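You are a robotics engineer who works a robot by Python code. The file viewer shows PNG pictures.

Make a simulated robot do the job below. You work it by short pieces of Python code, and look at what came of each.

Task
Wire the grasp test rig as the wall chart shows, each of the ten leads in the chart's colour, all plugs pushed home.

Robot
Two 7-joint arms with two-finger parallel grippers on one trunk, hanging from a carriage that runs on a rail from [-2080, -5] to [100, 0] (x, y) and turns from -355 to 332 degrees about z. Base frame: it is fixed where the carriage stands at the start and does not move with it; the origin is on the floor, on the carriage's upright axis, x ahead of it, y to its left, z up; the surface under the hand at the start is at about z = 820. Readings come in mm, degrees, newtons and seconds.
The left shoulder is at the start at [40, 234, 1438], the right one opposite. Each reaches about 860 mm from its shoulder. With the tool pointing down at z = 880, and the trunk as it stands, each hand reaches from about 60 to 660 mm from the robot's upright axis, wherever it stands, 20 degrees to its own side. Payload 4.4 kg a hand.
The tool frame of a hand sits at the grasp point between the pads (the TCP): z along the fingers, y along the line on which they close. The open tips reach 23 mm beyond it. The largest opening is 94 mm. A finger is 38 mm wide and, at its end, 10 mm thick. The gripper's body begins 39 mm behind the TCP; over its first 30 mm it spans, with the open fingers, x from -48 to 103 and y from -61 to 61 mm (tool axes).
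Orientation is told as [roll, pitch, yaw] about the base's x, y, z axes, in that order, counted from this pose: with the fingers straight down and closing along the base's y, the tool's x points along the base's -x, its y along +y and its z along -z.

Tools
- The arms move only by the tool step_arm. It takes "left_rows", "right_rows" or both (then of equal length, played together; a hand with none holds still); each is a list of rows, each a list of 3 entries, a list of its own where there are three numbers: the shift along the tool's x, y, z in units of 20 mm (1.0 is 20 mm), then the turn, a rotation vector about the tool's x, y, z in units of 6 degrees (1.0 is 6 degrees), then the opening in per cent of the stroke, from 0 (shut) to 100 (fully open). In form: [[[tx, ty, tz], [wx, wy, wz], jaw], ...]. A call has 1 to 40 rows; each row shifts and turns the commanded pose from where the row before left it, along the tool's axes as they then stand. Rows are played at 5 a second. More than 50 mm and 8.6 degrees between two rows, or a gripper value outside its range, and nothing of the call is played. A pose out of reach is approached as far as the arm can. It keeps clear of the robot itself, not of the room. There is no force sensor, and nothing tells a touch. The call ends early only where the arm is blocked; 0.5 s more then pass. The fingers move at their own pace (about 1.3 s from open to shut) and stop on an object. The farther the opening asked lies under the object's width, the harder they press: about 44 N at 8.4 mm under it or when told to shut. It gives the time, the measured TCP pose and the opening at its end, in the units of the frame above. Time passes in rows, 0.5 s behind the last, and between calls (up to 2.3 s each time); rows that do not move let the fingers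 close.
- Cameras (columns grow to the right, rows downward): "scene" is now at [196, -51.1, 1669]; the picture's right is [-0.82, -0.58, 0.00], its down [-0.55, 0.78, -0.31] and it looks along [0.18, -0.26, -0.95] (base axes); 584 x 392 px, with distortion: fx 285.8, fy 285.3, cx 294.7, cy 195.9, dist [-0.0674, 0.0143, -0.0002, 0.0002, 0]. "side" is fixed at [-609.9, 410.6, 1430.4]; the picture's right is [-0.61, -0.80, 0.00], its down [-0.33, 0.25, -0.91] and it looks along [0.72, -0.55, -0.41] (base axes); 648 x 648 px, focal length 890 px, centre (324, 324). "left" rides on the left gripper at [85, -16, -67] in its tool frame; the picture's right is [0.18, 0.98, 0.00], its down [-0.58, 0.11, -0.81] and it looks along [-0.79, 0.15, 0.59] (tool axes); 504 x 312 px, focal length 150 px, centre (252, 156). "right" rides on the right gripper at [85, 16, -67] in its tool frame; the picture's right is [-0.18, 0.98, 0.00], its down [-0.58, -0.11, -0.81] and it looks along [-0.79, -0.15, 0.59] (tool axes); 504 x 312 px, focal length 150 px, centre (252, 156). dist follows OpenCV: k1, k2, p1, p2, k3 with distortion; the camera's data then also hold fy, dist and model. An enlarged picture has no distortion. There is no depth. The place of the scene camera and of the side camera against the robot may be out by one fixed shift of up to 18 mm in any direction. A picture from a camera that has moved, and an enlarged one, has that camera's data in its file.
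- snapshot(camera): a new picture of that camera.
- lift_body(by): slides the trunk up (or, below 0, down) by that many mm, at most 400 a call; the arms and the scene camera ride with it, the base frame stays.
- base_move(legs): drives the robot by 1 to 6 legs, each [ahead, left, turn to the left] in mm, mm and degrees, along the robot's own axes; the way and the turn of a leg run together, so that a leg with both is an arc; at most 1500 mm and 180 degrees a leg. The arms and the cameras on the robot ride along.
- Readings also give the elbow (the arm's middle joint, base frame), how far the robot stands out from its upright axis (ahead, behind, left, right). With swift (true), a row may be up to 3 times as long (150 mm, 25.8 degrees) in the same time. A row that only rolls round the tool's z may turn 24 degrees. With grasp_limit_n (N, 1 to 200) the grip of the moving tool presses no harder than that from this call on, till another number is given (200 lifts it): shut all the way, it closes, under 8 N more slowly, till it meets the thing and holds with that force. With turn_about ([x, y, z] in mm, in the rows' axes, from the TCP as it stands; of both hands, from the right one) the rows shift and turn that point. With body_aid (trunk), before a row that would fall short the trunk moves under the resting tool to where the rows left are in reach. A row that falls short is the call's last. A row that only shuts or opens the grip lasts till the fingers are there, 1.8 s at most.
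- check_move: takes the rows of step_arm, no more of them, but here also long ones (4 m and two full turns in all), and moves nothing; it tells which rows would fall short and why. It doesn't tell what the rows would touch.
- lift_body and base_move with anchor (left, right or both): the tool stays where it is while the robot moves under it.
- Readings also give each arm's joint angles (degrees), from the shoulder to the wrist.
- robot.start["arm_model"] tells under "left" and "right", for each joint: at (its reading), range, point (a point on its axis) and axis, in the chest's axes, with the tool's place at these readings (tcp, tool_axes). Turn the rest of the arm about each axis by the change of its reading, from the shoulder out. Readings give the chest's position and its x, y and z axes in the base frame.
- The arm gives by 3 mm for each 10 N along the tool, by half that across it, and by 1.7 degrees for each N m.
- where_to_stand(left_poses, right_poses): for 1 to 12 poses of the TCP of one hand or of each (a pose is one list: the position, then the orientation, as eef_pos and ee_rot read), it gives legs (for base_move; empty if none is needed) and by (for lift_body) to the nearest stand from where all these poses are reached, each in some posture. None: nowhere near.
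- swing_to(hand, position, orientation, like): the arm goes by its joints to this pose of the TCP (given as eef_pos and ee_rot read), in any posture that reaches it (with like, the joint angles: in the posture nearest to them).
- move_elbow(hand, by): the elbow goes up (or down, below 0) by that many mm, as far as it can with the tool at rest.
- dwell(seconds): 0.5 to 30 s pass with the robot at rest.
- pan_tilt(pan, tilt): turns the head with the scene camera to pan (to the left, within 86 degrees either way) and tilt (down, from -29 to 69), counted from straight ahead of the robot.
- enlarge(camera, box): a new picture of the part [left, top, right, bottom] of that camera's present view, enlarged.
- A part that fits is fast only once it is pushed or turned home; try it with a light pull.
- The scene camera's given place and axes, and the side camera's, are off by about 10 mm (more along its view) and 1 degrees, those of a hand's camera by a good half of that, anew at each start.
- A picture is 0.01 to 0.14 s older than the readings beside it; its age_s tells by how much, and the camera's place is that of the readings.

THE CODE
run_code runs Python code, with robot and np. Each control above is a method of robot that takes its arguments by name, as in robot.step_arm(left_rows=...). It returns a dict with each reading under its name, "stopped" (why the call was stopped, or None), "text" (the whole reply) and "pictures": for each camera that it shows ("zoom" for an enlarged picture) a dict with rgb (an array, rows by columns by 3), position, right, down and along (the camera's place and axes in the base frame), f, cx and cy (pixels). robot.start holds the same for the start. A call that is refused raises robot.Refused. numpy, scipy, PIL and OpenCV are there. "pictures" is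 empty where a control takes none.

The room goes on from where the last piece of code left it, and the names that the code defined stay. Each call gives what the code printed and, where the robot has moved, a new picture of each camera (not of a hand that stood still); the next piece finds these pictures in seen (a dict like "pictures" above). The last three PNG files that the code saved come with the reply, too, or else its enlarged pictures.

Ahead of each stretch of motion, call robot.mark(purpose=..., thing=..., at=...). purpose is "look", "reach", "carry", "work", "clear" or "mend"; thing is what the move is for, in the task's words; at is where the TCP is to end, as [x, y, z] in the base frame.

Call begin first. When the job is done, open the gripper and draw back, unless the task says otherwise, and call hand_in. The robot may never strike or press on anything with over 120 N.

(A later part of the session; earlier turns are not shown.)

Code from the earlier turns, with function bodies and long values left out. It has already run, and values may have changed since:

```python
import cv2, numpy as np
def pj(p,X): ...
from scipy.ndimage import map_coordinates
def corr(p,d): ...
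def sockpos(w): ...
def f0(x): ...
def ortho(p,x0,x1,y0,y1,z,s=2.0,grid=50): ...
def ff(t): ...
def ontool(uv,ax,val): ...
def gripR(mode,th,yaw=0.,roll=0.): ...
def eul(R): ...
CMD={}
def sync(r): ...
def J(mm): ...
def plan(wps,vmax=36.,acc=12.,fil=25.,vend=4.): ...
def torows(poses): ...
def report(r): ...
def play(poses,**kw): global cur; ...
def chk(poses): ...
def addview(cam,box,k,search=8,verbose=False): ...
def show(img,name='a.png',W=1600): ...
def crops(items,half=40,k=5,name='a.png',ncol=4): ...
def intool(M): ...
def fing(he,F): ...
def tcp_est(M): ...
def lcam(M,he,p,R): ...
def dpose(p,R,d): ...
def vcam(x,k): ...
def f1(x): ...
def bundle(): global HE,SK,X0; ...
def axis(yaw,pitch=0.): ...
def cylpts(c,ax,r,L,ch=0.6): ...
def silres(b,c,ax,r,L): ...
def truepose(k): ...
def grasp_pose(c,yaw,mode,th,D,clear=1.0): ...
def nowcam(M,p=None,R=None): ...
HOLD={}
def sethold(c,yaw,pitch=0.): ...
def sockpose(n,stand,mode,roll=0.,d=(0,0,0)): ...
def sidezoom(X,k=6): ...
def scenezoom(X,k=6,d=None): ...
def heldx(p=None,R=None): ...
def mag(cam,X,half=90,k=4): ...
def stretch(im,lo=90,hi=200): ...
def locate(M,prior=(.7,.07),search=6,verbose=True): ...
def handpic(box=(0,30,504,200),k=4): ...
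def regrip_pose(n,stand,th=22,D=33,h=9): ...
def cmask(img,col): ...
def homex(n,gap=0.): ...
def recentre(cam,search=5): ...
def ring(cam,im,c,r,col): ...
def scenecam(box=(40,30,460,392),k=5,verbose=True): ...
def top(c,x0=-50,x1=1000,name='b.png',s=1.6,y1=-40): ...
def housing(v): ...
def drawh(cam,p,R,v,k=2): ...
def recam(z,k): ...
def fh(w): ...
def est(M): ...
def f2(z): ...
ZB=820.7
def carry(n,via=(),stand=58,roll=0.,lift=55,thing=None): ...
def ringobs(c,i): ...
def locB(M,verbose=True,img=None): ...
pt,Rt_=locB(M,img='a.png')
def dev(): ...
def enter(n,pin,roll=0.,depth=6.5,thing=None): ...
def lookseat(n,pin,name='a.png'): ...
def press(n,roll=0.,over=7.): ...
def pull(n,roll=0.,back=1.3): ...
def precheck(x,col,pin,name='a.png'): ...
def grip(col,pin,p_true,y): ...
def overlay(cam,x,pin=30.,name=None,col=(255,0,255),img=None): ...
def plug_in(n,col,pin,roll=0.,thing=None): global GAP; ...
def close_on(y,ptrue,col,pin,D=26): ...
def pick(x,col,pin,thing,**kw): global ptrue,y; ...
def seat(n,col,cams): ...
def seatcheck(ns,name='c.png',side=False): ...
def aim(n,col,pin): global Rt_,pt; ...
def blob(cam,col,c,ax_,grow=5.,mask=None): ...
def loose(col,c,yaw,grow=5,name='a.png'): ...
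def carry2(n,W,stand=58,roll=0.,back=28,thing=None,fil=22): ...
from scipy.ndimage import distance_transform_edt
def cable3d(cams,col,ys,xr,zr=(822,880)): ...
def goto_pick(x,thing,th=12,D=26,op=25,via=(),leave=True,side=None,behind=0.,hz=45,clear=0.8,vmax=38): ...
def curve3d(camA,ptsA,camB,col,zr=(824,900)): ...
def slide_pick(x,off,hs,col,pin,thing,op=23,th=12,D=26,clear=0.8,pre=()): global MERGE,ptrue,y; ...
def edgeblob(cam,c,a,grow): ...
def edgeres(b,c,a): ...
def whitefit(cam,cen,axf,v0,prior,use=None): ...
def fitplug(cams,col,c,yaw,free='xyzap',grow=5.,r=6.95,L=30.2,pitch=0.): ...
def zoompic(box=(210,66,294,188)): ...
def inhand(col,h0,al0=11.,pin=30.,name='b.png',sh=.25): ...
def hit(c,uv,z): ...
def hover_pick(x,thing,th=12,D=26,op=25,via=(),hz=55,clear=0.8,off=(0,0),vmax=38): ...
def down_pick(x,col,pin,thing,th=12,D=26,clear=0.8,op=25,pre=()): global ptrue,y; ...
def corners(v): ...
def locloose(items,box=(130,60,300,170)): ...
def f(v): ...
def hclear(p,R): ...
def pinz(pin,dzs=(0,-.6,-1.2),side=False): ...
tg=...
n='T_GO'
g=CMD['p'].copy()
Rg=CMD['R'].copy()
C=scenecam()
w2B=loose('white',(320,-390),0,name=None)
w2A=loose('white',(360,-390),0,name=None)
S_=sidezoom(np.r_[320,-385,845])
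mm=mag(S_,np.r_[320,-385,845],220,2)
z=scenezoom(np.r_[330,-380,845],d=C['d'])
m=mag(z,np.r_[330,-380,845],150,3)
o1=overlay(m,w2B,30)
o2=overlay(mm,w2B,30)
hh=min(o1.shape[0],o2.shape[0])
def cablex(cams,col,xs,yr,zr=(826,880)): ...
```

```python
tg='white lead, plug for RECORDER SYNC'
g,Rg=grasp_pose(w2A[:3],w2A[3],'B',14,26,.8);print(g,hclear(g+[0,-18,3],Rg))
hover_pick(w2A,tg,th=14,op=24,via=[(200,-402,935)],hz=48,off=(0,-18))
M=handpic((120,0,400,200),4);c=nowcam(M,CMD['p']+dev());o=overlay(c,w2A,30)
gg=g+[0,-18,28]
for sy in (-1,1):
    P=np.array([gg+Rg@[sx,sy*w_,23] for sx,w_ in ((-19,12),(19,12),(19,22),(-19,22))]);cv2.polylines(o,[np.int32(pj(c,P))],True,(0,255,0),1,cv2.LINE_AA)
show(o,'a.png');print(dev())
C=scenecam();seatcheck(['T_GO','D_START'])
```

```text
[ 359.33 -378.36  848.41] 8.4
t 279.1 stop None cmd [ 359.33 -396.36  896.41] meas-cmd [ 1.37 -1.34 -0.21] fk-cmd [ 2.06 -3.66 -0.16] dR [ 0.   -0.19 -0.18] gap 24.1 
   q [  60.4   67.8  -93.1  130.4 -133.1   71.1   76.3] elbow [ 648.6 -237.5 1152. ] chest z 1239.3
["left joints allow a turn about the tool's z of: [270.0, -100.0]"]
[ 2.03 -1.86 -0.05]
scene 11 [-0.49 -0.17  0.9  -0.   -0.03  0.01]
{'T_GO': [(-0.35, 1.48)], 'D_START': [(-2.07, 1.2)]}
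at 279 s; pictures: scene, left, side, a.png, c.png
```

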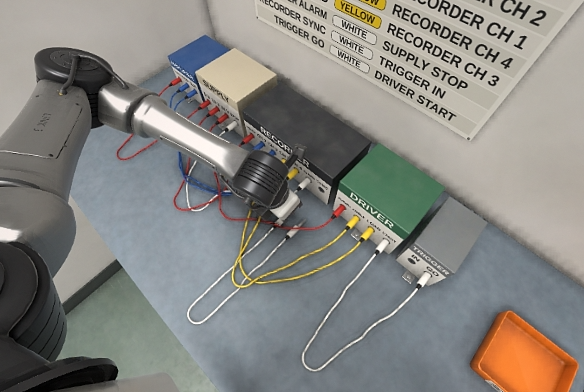

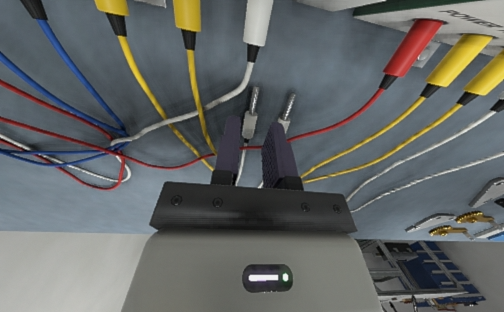

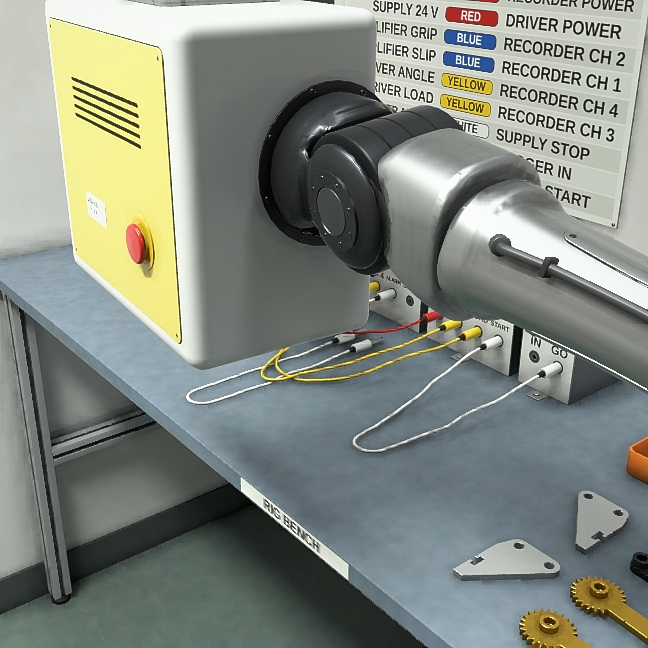

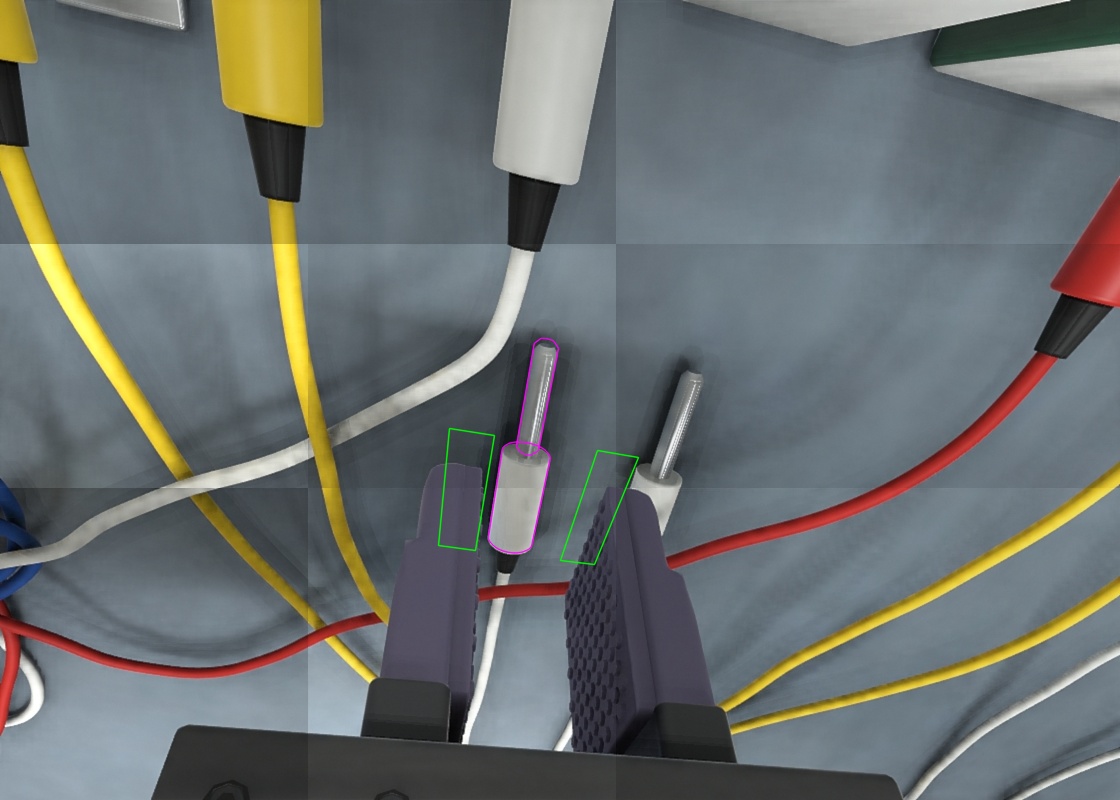

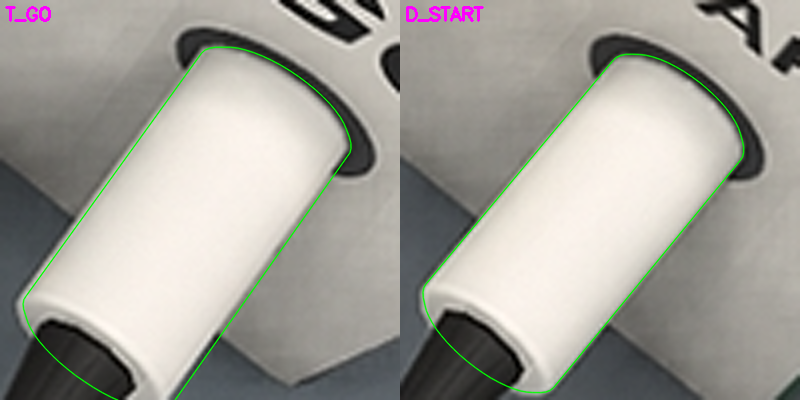

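```python
CMD['p']=CMD['p']+np.array([2.0,-2.4,0])
down_pick(w2A,'white',30,tg,th=14,op=24,clear=.4,pre=[(g+[0,-17,5],Rg,J(24),12),(g+[0,0,3],Rg,J(24),7)])
```

```text
t 280.8 stop None cmd [ 359.33 -378.36  848.01] meas-cmd [-0.23  0.66 -0.71] fk-cmd [-0.48 -0.65  0.19] dR [ 0.   -0.19 -0.18] gap 24.1 
   q [  53.7   66.   -95.   128.3 -141.5   67.8   80. ] elbow [ 642.1 -233.5 1127.5] chest z 1239.4
["left joints allow a turn about the tool's z of: [270.0, -100.0]"]
plug seen at [ 360.48 -389.62  827.7     0.53    0.  ] [0.1, 111] tool frame [ 6.59 -0.84 22.34] TCP z over plug 20.08
t 281.6 stop None cmd [ 359.33 -378.36  848.01] meas-cmd [-1.53  0.56  0.29] fk-cmd [-1.2  -0.53  0.53] dR [ 0.   -0.1  -0.11] gap 12.2 
   q [  53.7   65.9  -95.   128.4 -141.6   68.    80.2] elbow [ 642.1 -233.5 1127.5] chest z 1239.4
["left joints allow a turn about the tool's z of: [270.0, -100.0]"]
in hand: ahead, below, side [12.26 20.39 -0.01] (expected below 20.4 ) fit [0.17, 62]
at 282 s; pictures: scene, left, side, a.png, b.png
```

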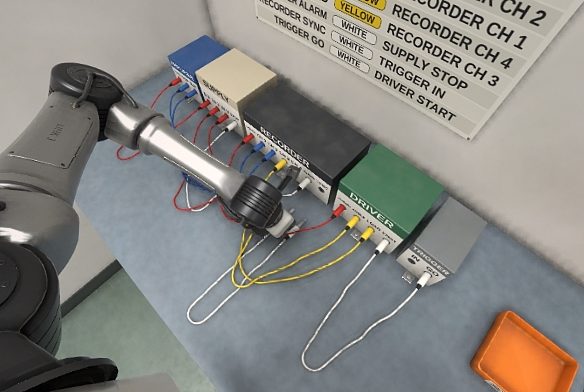

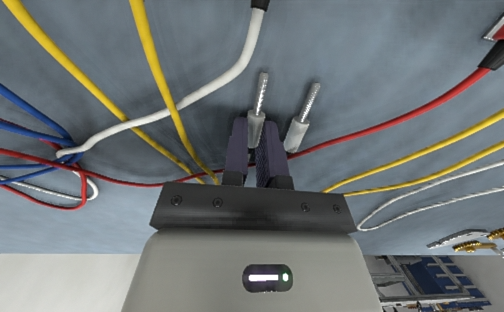

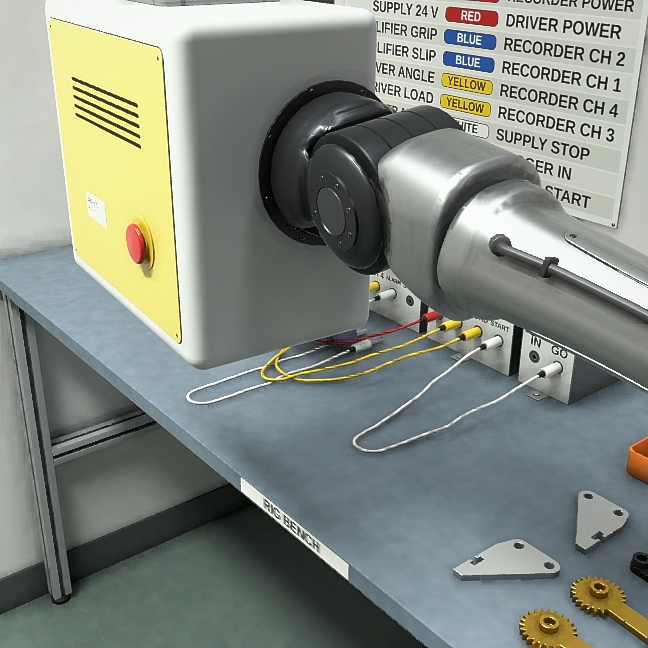

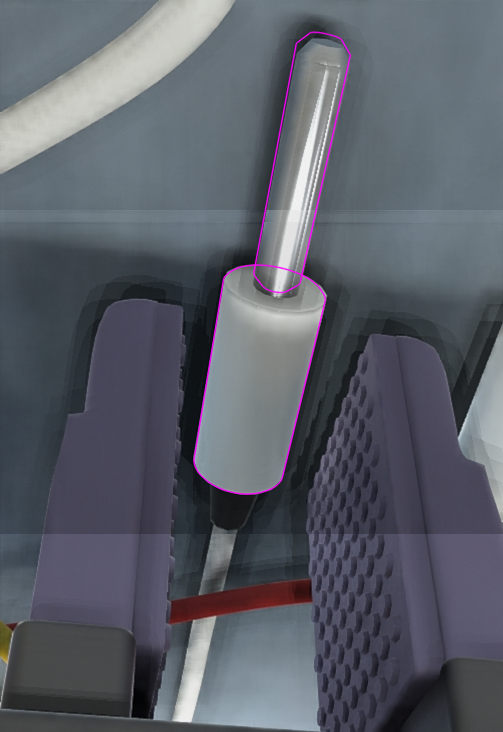

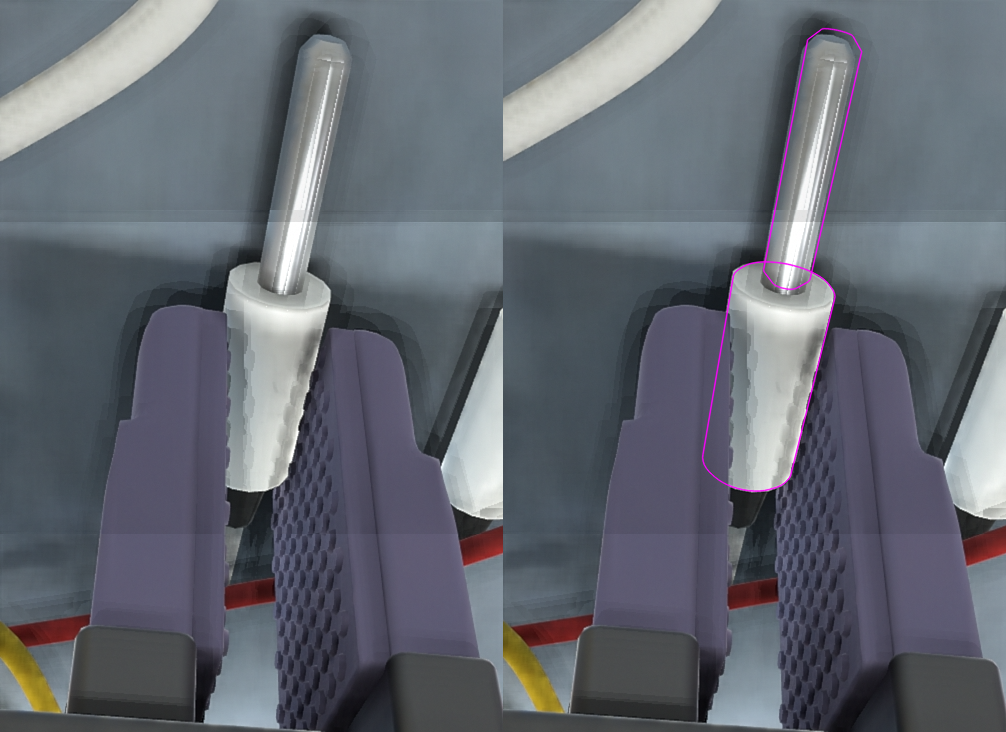

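```python
n='R_SYNC';g=CMD['p'].copy();Rg=CMD['R'].copy()
carry2(n,[(g+[-2,-8,24],Rg,12),((336,-400,892),None,14)],back=8,thing=tg,fil=14)
C=scenecam();top(C)
aim(n,'white',30)
```

```text
t 283.4 stop None cmd [ 331.51 -413.98  891.09] meas-cmd [-0.01  1.98 -0.99] fk-cmd [0.46 0.56 0.02] dR [-0.   -0.19 -0.35] gap 12.2 
   q [  60.4   62.2  -92.4  128.  -133.1   73.4   78.1] elbow [ 625.1 -264.7 1139.1] chest z 1239.4
["left joints allow a turn about the tool's z of: [270.0, -100.0]"]
scene 11 [-0.39 -0.1   0.99  0.   -0.04  0.01]
locB ['R_SYNC'] ['D_PWR'] true-cmd [ 0.38  1.29 -0.3 ] [-0.01 -0.11 -0.37] true-read [-0.03 -0.51  0.23] +- [0.13 0.07 0.47] res [-0.  -0.1  0.6  0.4]
in hand: ahead, below, side [12.28 20.37  0.01] (expected below 20.39 ) fit [0.22, 59]
recentre 1 [-0.08 -0.12]
at 283 s; pictures: scene, left, side, b.png, a.png, c.png
```

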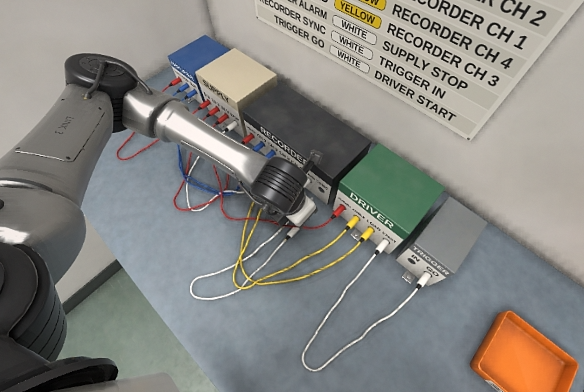

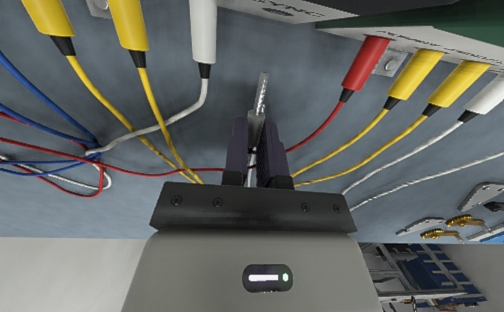

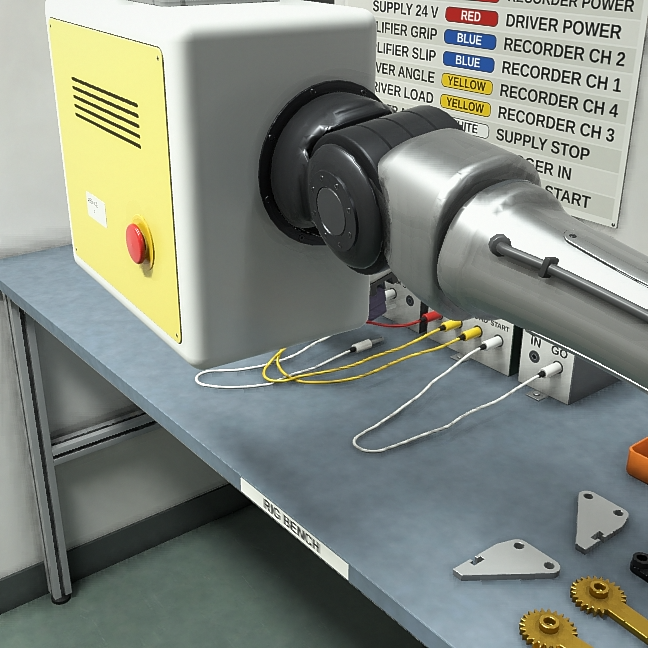

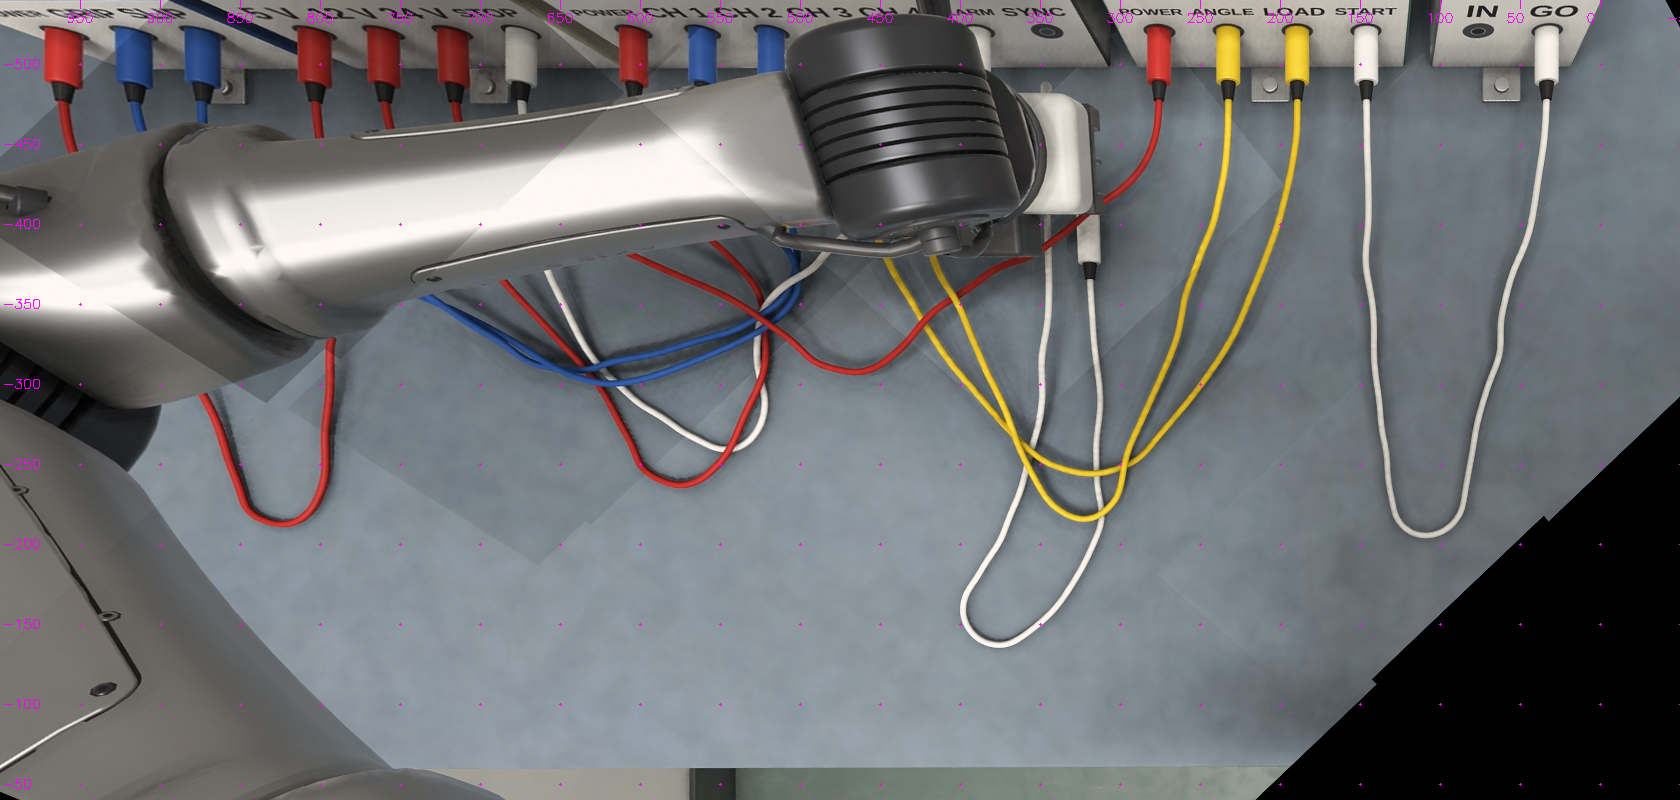

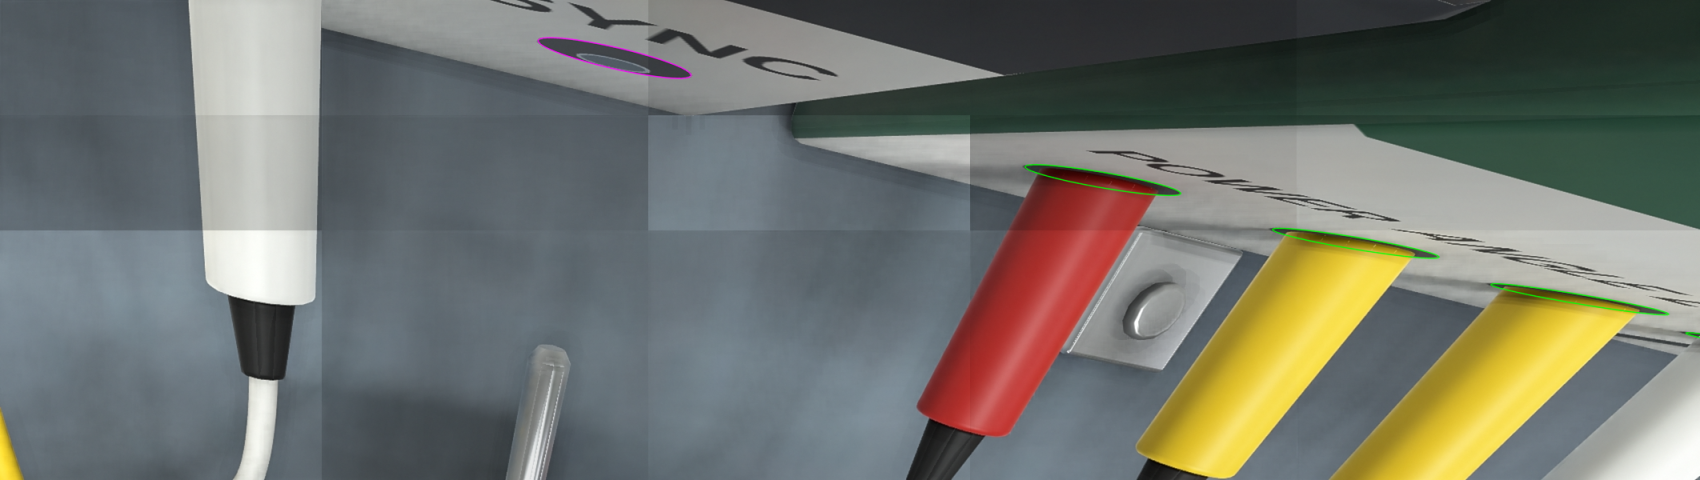

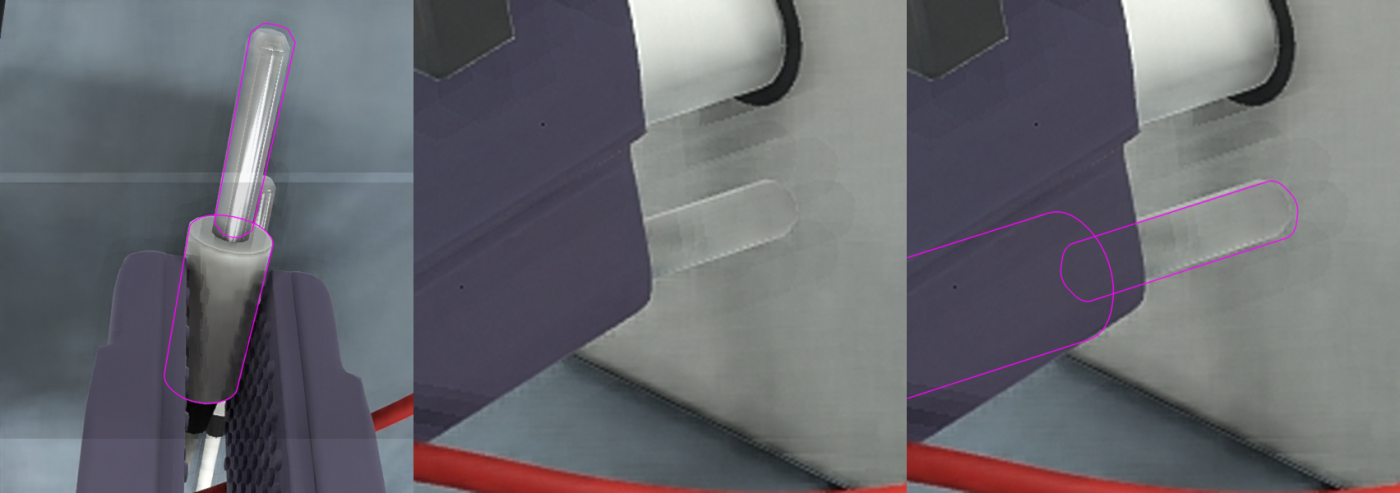

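```python
HOLD['c']=HOLD['c']+Rt_.T@np.array([0,0,.2])
print(plug_in(n,'white',30,thing=tg))
C=scenecam();top(C)
S_=sidezoom(np.r_[320,-385,845]);mm=mag(S_,np.r_[320,-385,845],220,2)
z=scenezoom(np.r_[325,-375,845],d=C['d']);m=mag(z,np.r_[325,-375,845],150,3)
hh=min(m['rgb'].shape[0],mm['rgb'].shape[0]);show(np.hstack([m['rgb'][:hh],mm['rgb'][:hh]]),'c.png',1800)
```

```text
t 285.3 stop None cmd [ 331.6  -448.46  890.88] meas-cmd [-0.9   0.86  0.42] fk-cmd [-0.82 -0.46  0.03] dR [-0.1   0.29  0.22] gap 12.2 
   q [  61.6   59.9  -90.7  122.  -129.9   72.1   74.5] elbow [ 617.5 -278.  1138.9] chest z 1239.4
["left joints allow a turn about the tool's z of: [270.0, -150.0]"]
give [-0.64  0.71  0.31]
t 287.0 stop None cmd [ 331.65 -478.96  890.88] meas-cmd [-0.75  6.46  0.82] fk-cmd [-0.74  6.38 -0.87] dR [0.4  0.1  0.17] gap 12.2 
   q [  64.8   58.1  -91.7  117.3 -126.2   71.1   71.4] elbow [ 608.2 -288.8 1138.8] chest z 1235.3
["left joints allow a turn about the tool's z of: [260.0, -110.0]"]
give [-0.4   6.31  0.15] => gap -0.69
recentre 0 
t 287.7 stop None cmd [ 331.64 -471.35  890.88] meas-cmd [-0.74 -1.05  0.72] fk-cmd [ 0.03 -0.71 -0.66] dR [0.1  0.19 0.15] gap 12.2 
   q [  64.5   58.4  -91.7  117.8 -126.7   71.1   71.9] elbow [ 610.8 -287.1 1139.7] chest z 1235.3
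["left joints allow a turn about the tool's z of: [260.0, -110.0]"]
moved on pull [0.68 0.59 0.1 ]
True
scene 3 [-0.73 -0.3   0.71 -0.03 -0.01  0.01]
at 288 s; pictures: scene, left, side, a.png, b.png, c.png
```

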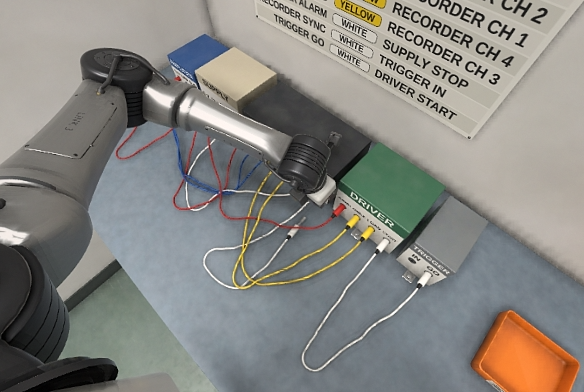

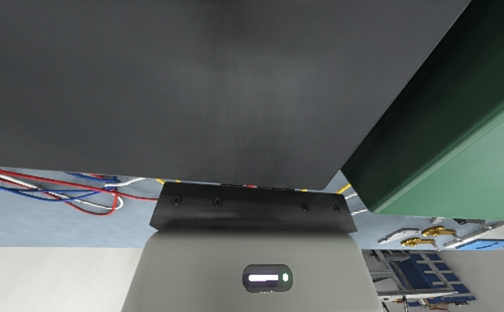

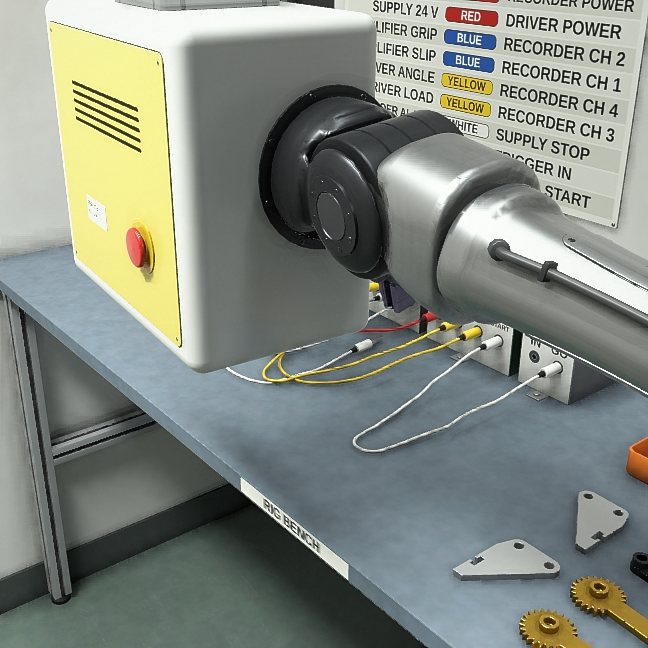

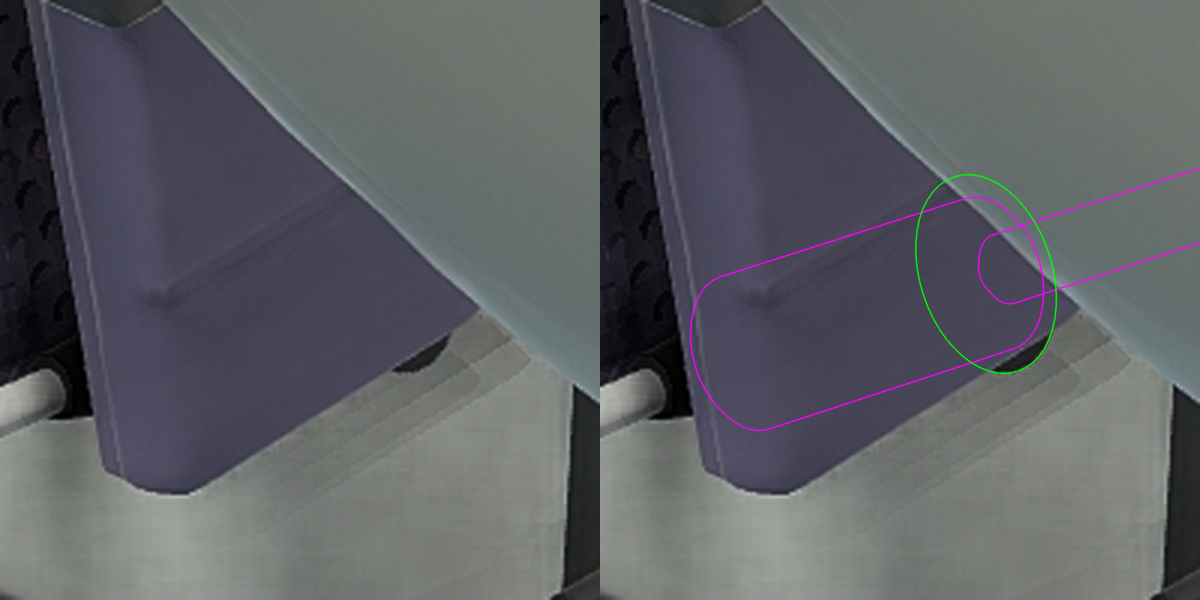

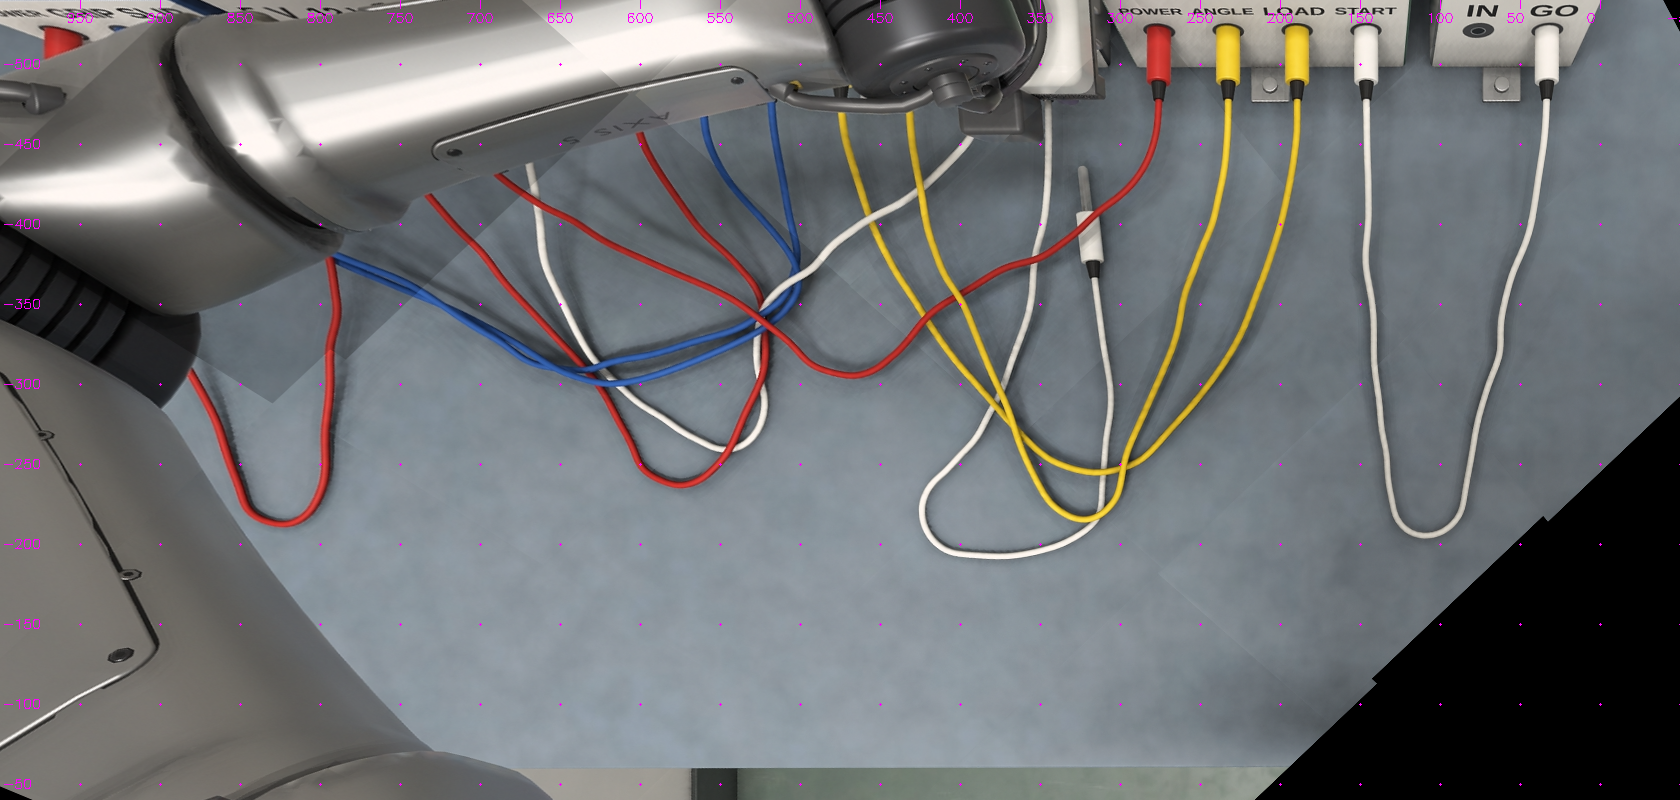

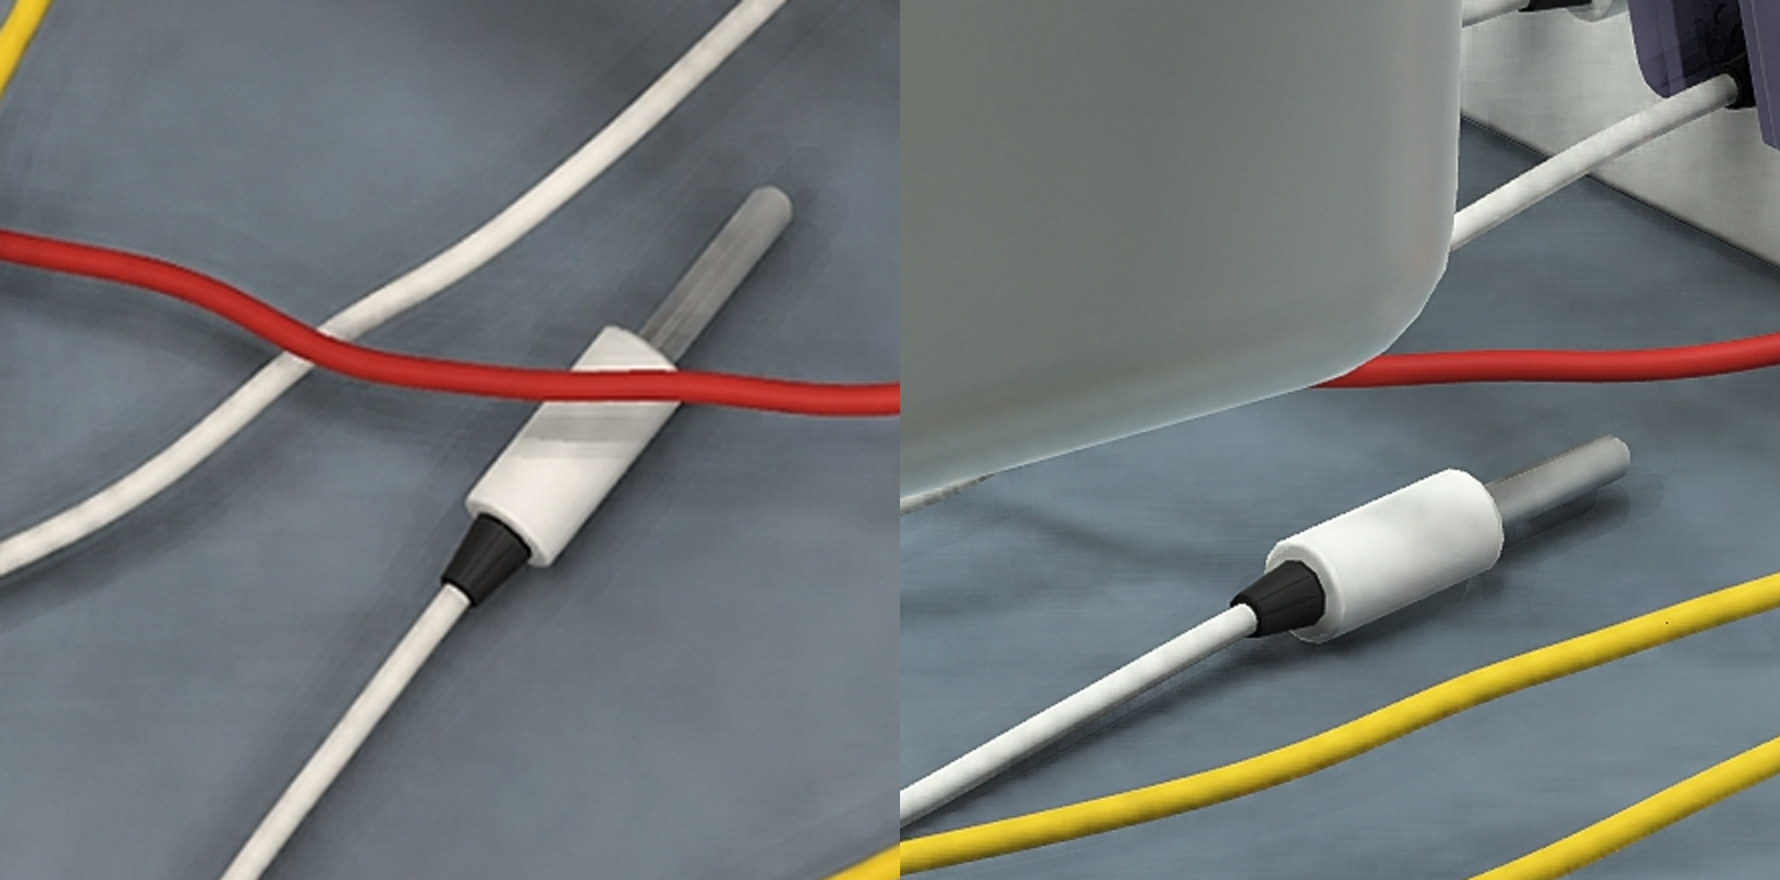

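```python
w2B=loose('white',(318.5,-391),7,name='c.png')
cablex([C,S_],'red',range(295,335,10),(-450,-320))
for uv,h in [((330,345),28),((250,400),20),((130,490),14),((450,265),33),((560,185),39)]: print(uv,hit(m,uv,ZB+h).round(1))
tg='white lead, plug for TRIGGER IN'
g,Rg=grasp_pose(w2B[:3],w2B[3],'B',12,26,.8);a=axis(w2B[3]);off=-a*40+np.array([-1.5,0,0]);print(g,g+off)
hover_pick(w2B,tg,op=23,hz=44,off=off[:2])
M=handpic((120,0,400,200),4);c=nowcam(M,CMD['p']+dev());o=overlay(c,w2B,30)
gg=g+off+[0,0,20]
for sy in (-1,1):
    P=np.array([gg+Rg@[sx,sy*w_,23] for sx,w_ in ((-19,11.5),(19,11.5),(19,21.5),(-19,21.5))]);cv2.polylines(o,[np.int32(pj(c,P))],True,(0,255,0),1,cv2.LINE_AA)
show(o,'a.png');print(dev())
```

```text
white [ 318.59 -391.03  827.7     6.77    0.  ] [0.13, 99]
  x 295 y -405.5 height 38.3 -4.2
  x 305 y -399.5 height 36.3 -4.3
  x 315 y -391.0 height 34.3 -3.9
  x 325 y -385.5 height 29.8 -2.0
(330, 345) [ 345.1 -373.9  848.7]
(250, 400) [ 349.9 -363.5  840.7]
(130, 490) [ 354.3 -345.7  834.7]
(450, 265) [ 340.1 -390.8  853.7]
(560, 185) [ 335.7 -406.5  859.7]
[ 317.29 -380.1   847.95] [ 311.08 -340.38  847.95]
t 290.5 stop None cmd [ 311.08 -340.38  891.95] meas-cmd [-0.88  0.48 -1.05] fk-cmd [-1.7   1.71 -0.22] dR [-0.34  0.35 -0.05] gap 22.5 
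   q [  56.2   61.1  -94.3  138.7 -139.1   81.4   95.1] elbow [ 622.2 -260.4 1119.5] chest z 1238.3
["left joints allow a turn about the tool's z of: [290.0, -130.0]"]
[-0.92  1.24 -0.44]
at 291 s; pictures: scene, left, side, c.png, a.png
```

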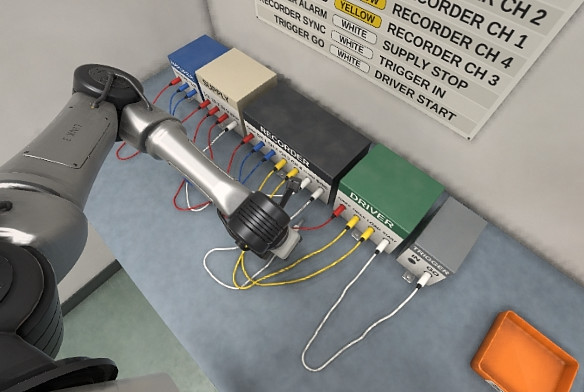

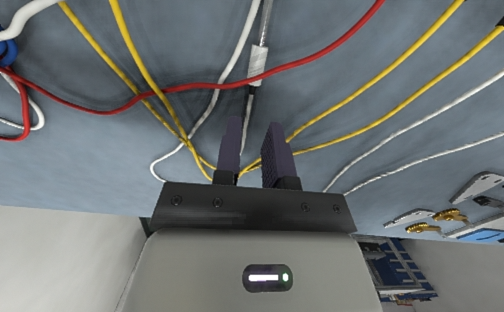

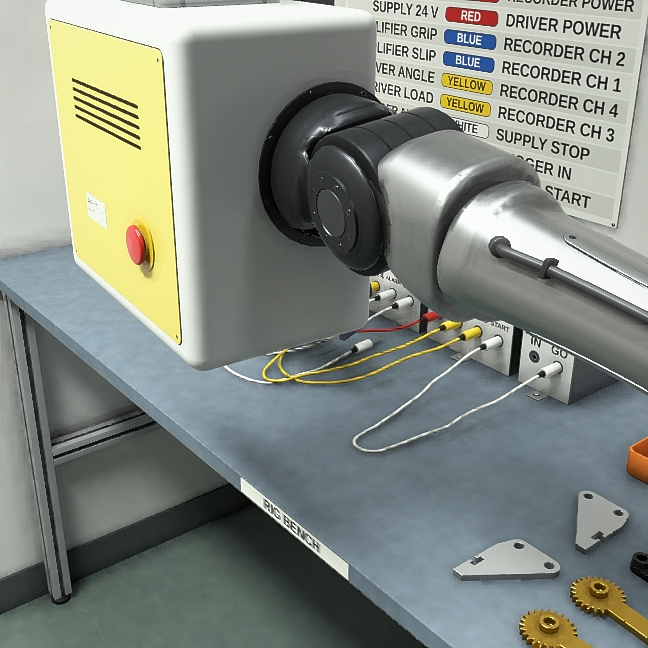

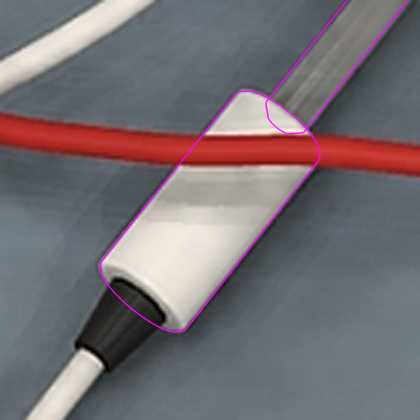

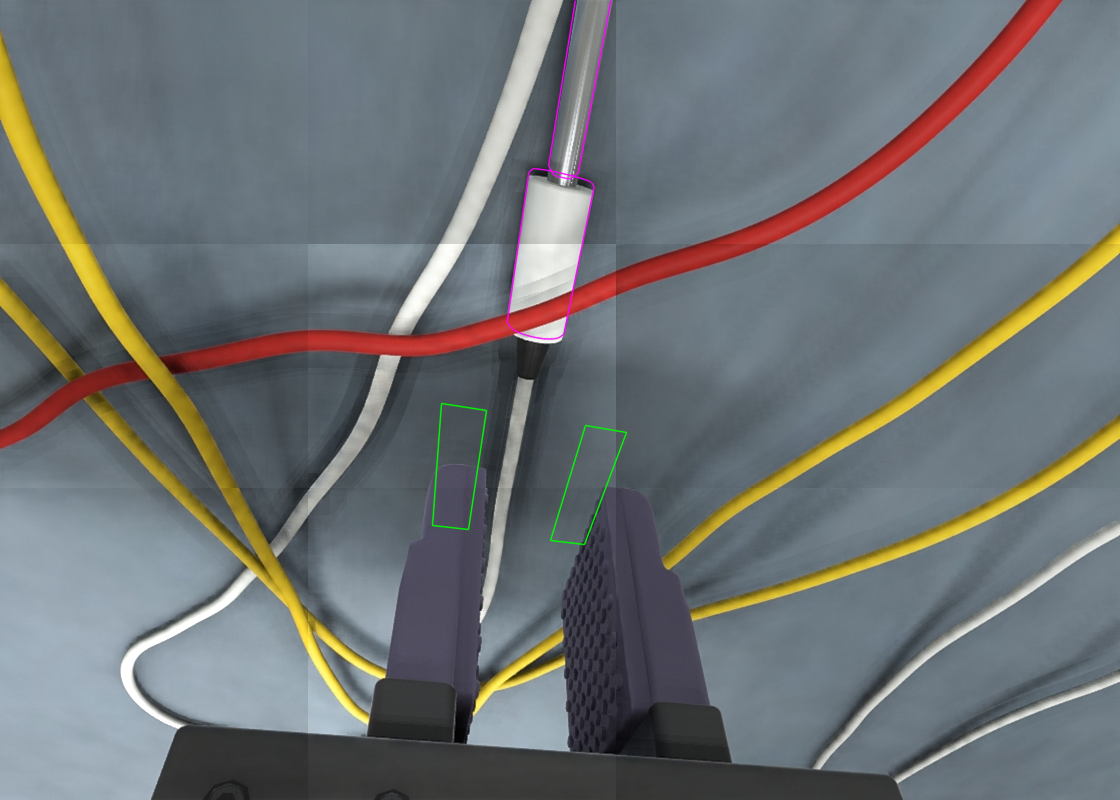

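```python
CMD['p']=CMD['p']+np.array([-0.9,0.6,-0.4])
down_pick(w2B,'white',30,tg,op=23,pre=[(g-a*38+[0,0,4],Rg,J(23),12),(g-a*6+[0,0,1.5],Rg,J(23),8)])
C=scenecam();seatcheck(['R_SYNC','R_ALARM','D_PWR'])
```

```text
t 292.6 stop None cmd [ 317.29 -380.1   847.95] meas-cmd [ 0.61 -0.1   0.65] fk-cmd [ 0.2  -1.12 -0.21] dR [-0.34  0.35 -0.05] gap 22.5 
   q [  55.6   59.   -95.2  127.9 -139.1   74.3   90.1] elbow [ 613.7 -266.1 1109.7] chest z 1235.2
["left joints allow a turn about the tool's z of: [290.0, -90.0]"]
plug seen at [ 319.22 -391.16  827.7     6.22    0.  ] [0.07, 98] tool frame [ 6.1   0.16 22.54] TCP z over plug 20.78
t 293.5 stop None cmd [ 317.29 -380.1   846.67] meas-cmd [-0.19 -0.2   0.33] fk-cmd [-0.31 -0.07 -0.79] dR [-0.34  0.35 -0.05] gap 12.1 
   q [  55.4   58.9  -95.3  127.8 -139.3   74.1   90.1] elbow [ 612.  -265.8 1110. ] chest z 1235.2
["left joints allow a turn about the tool's z of: [290.0, -90.0]"]
in hand: ahead, below, side [10.7  19.51 -0.14] (expected below 19.53 ) fit [0.19, 56]
scene 10 [-0.53 -0.19  0.87 -0.01 -0.03  0.01]
{'R_SYNC': [(-0.4, 1.21)], 'R_ALARM': [(-6.57, 1.95)], 'D_PWR': [(-0.95, 0.18)]}
at 294 s; pictures: scene, left, side, a.png, b.png, c.png
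```

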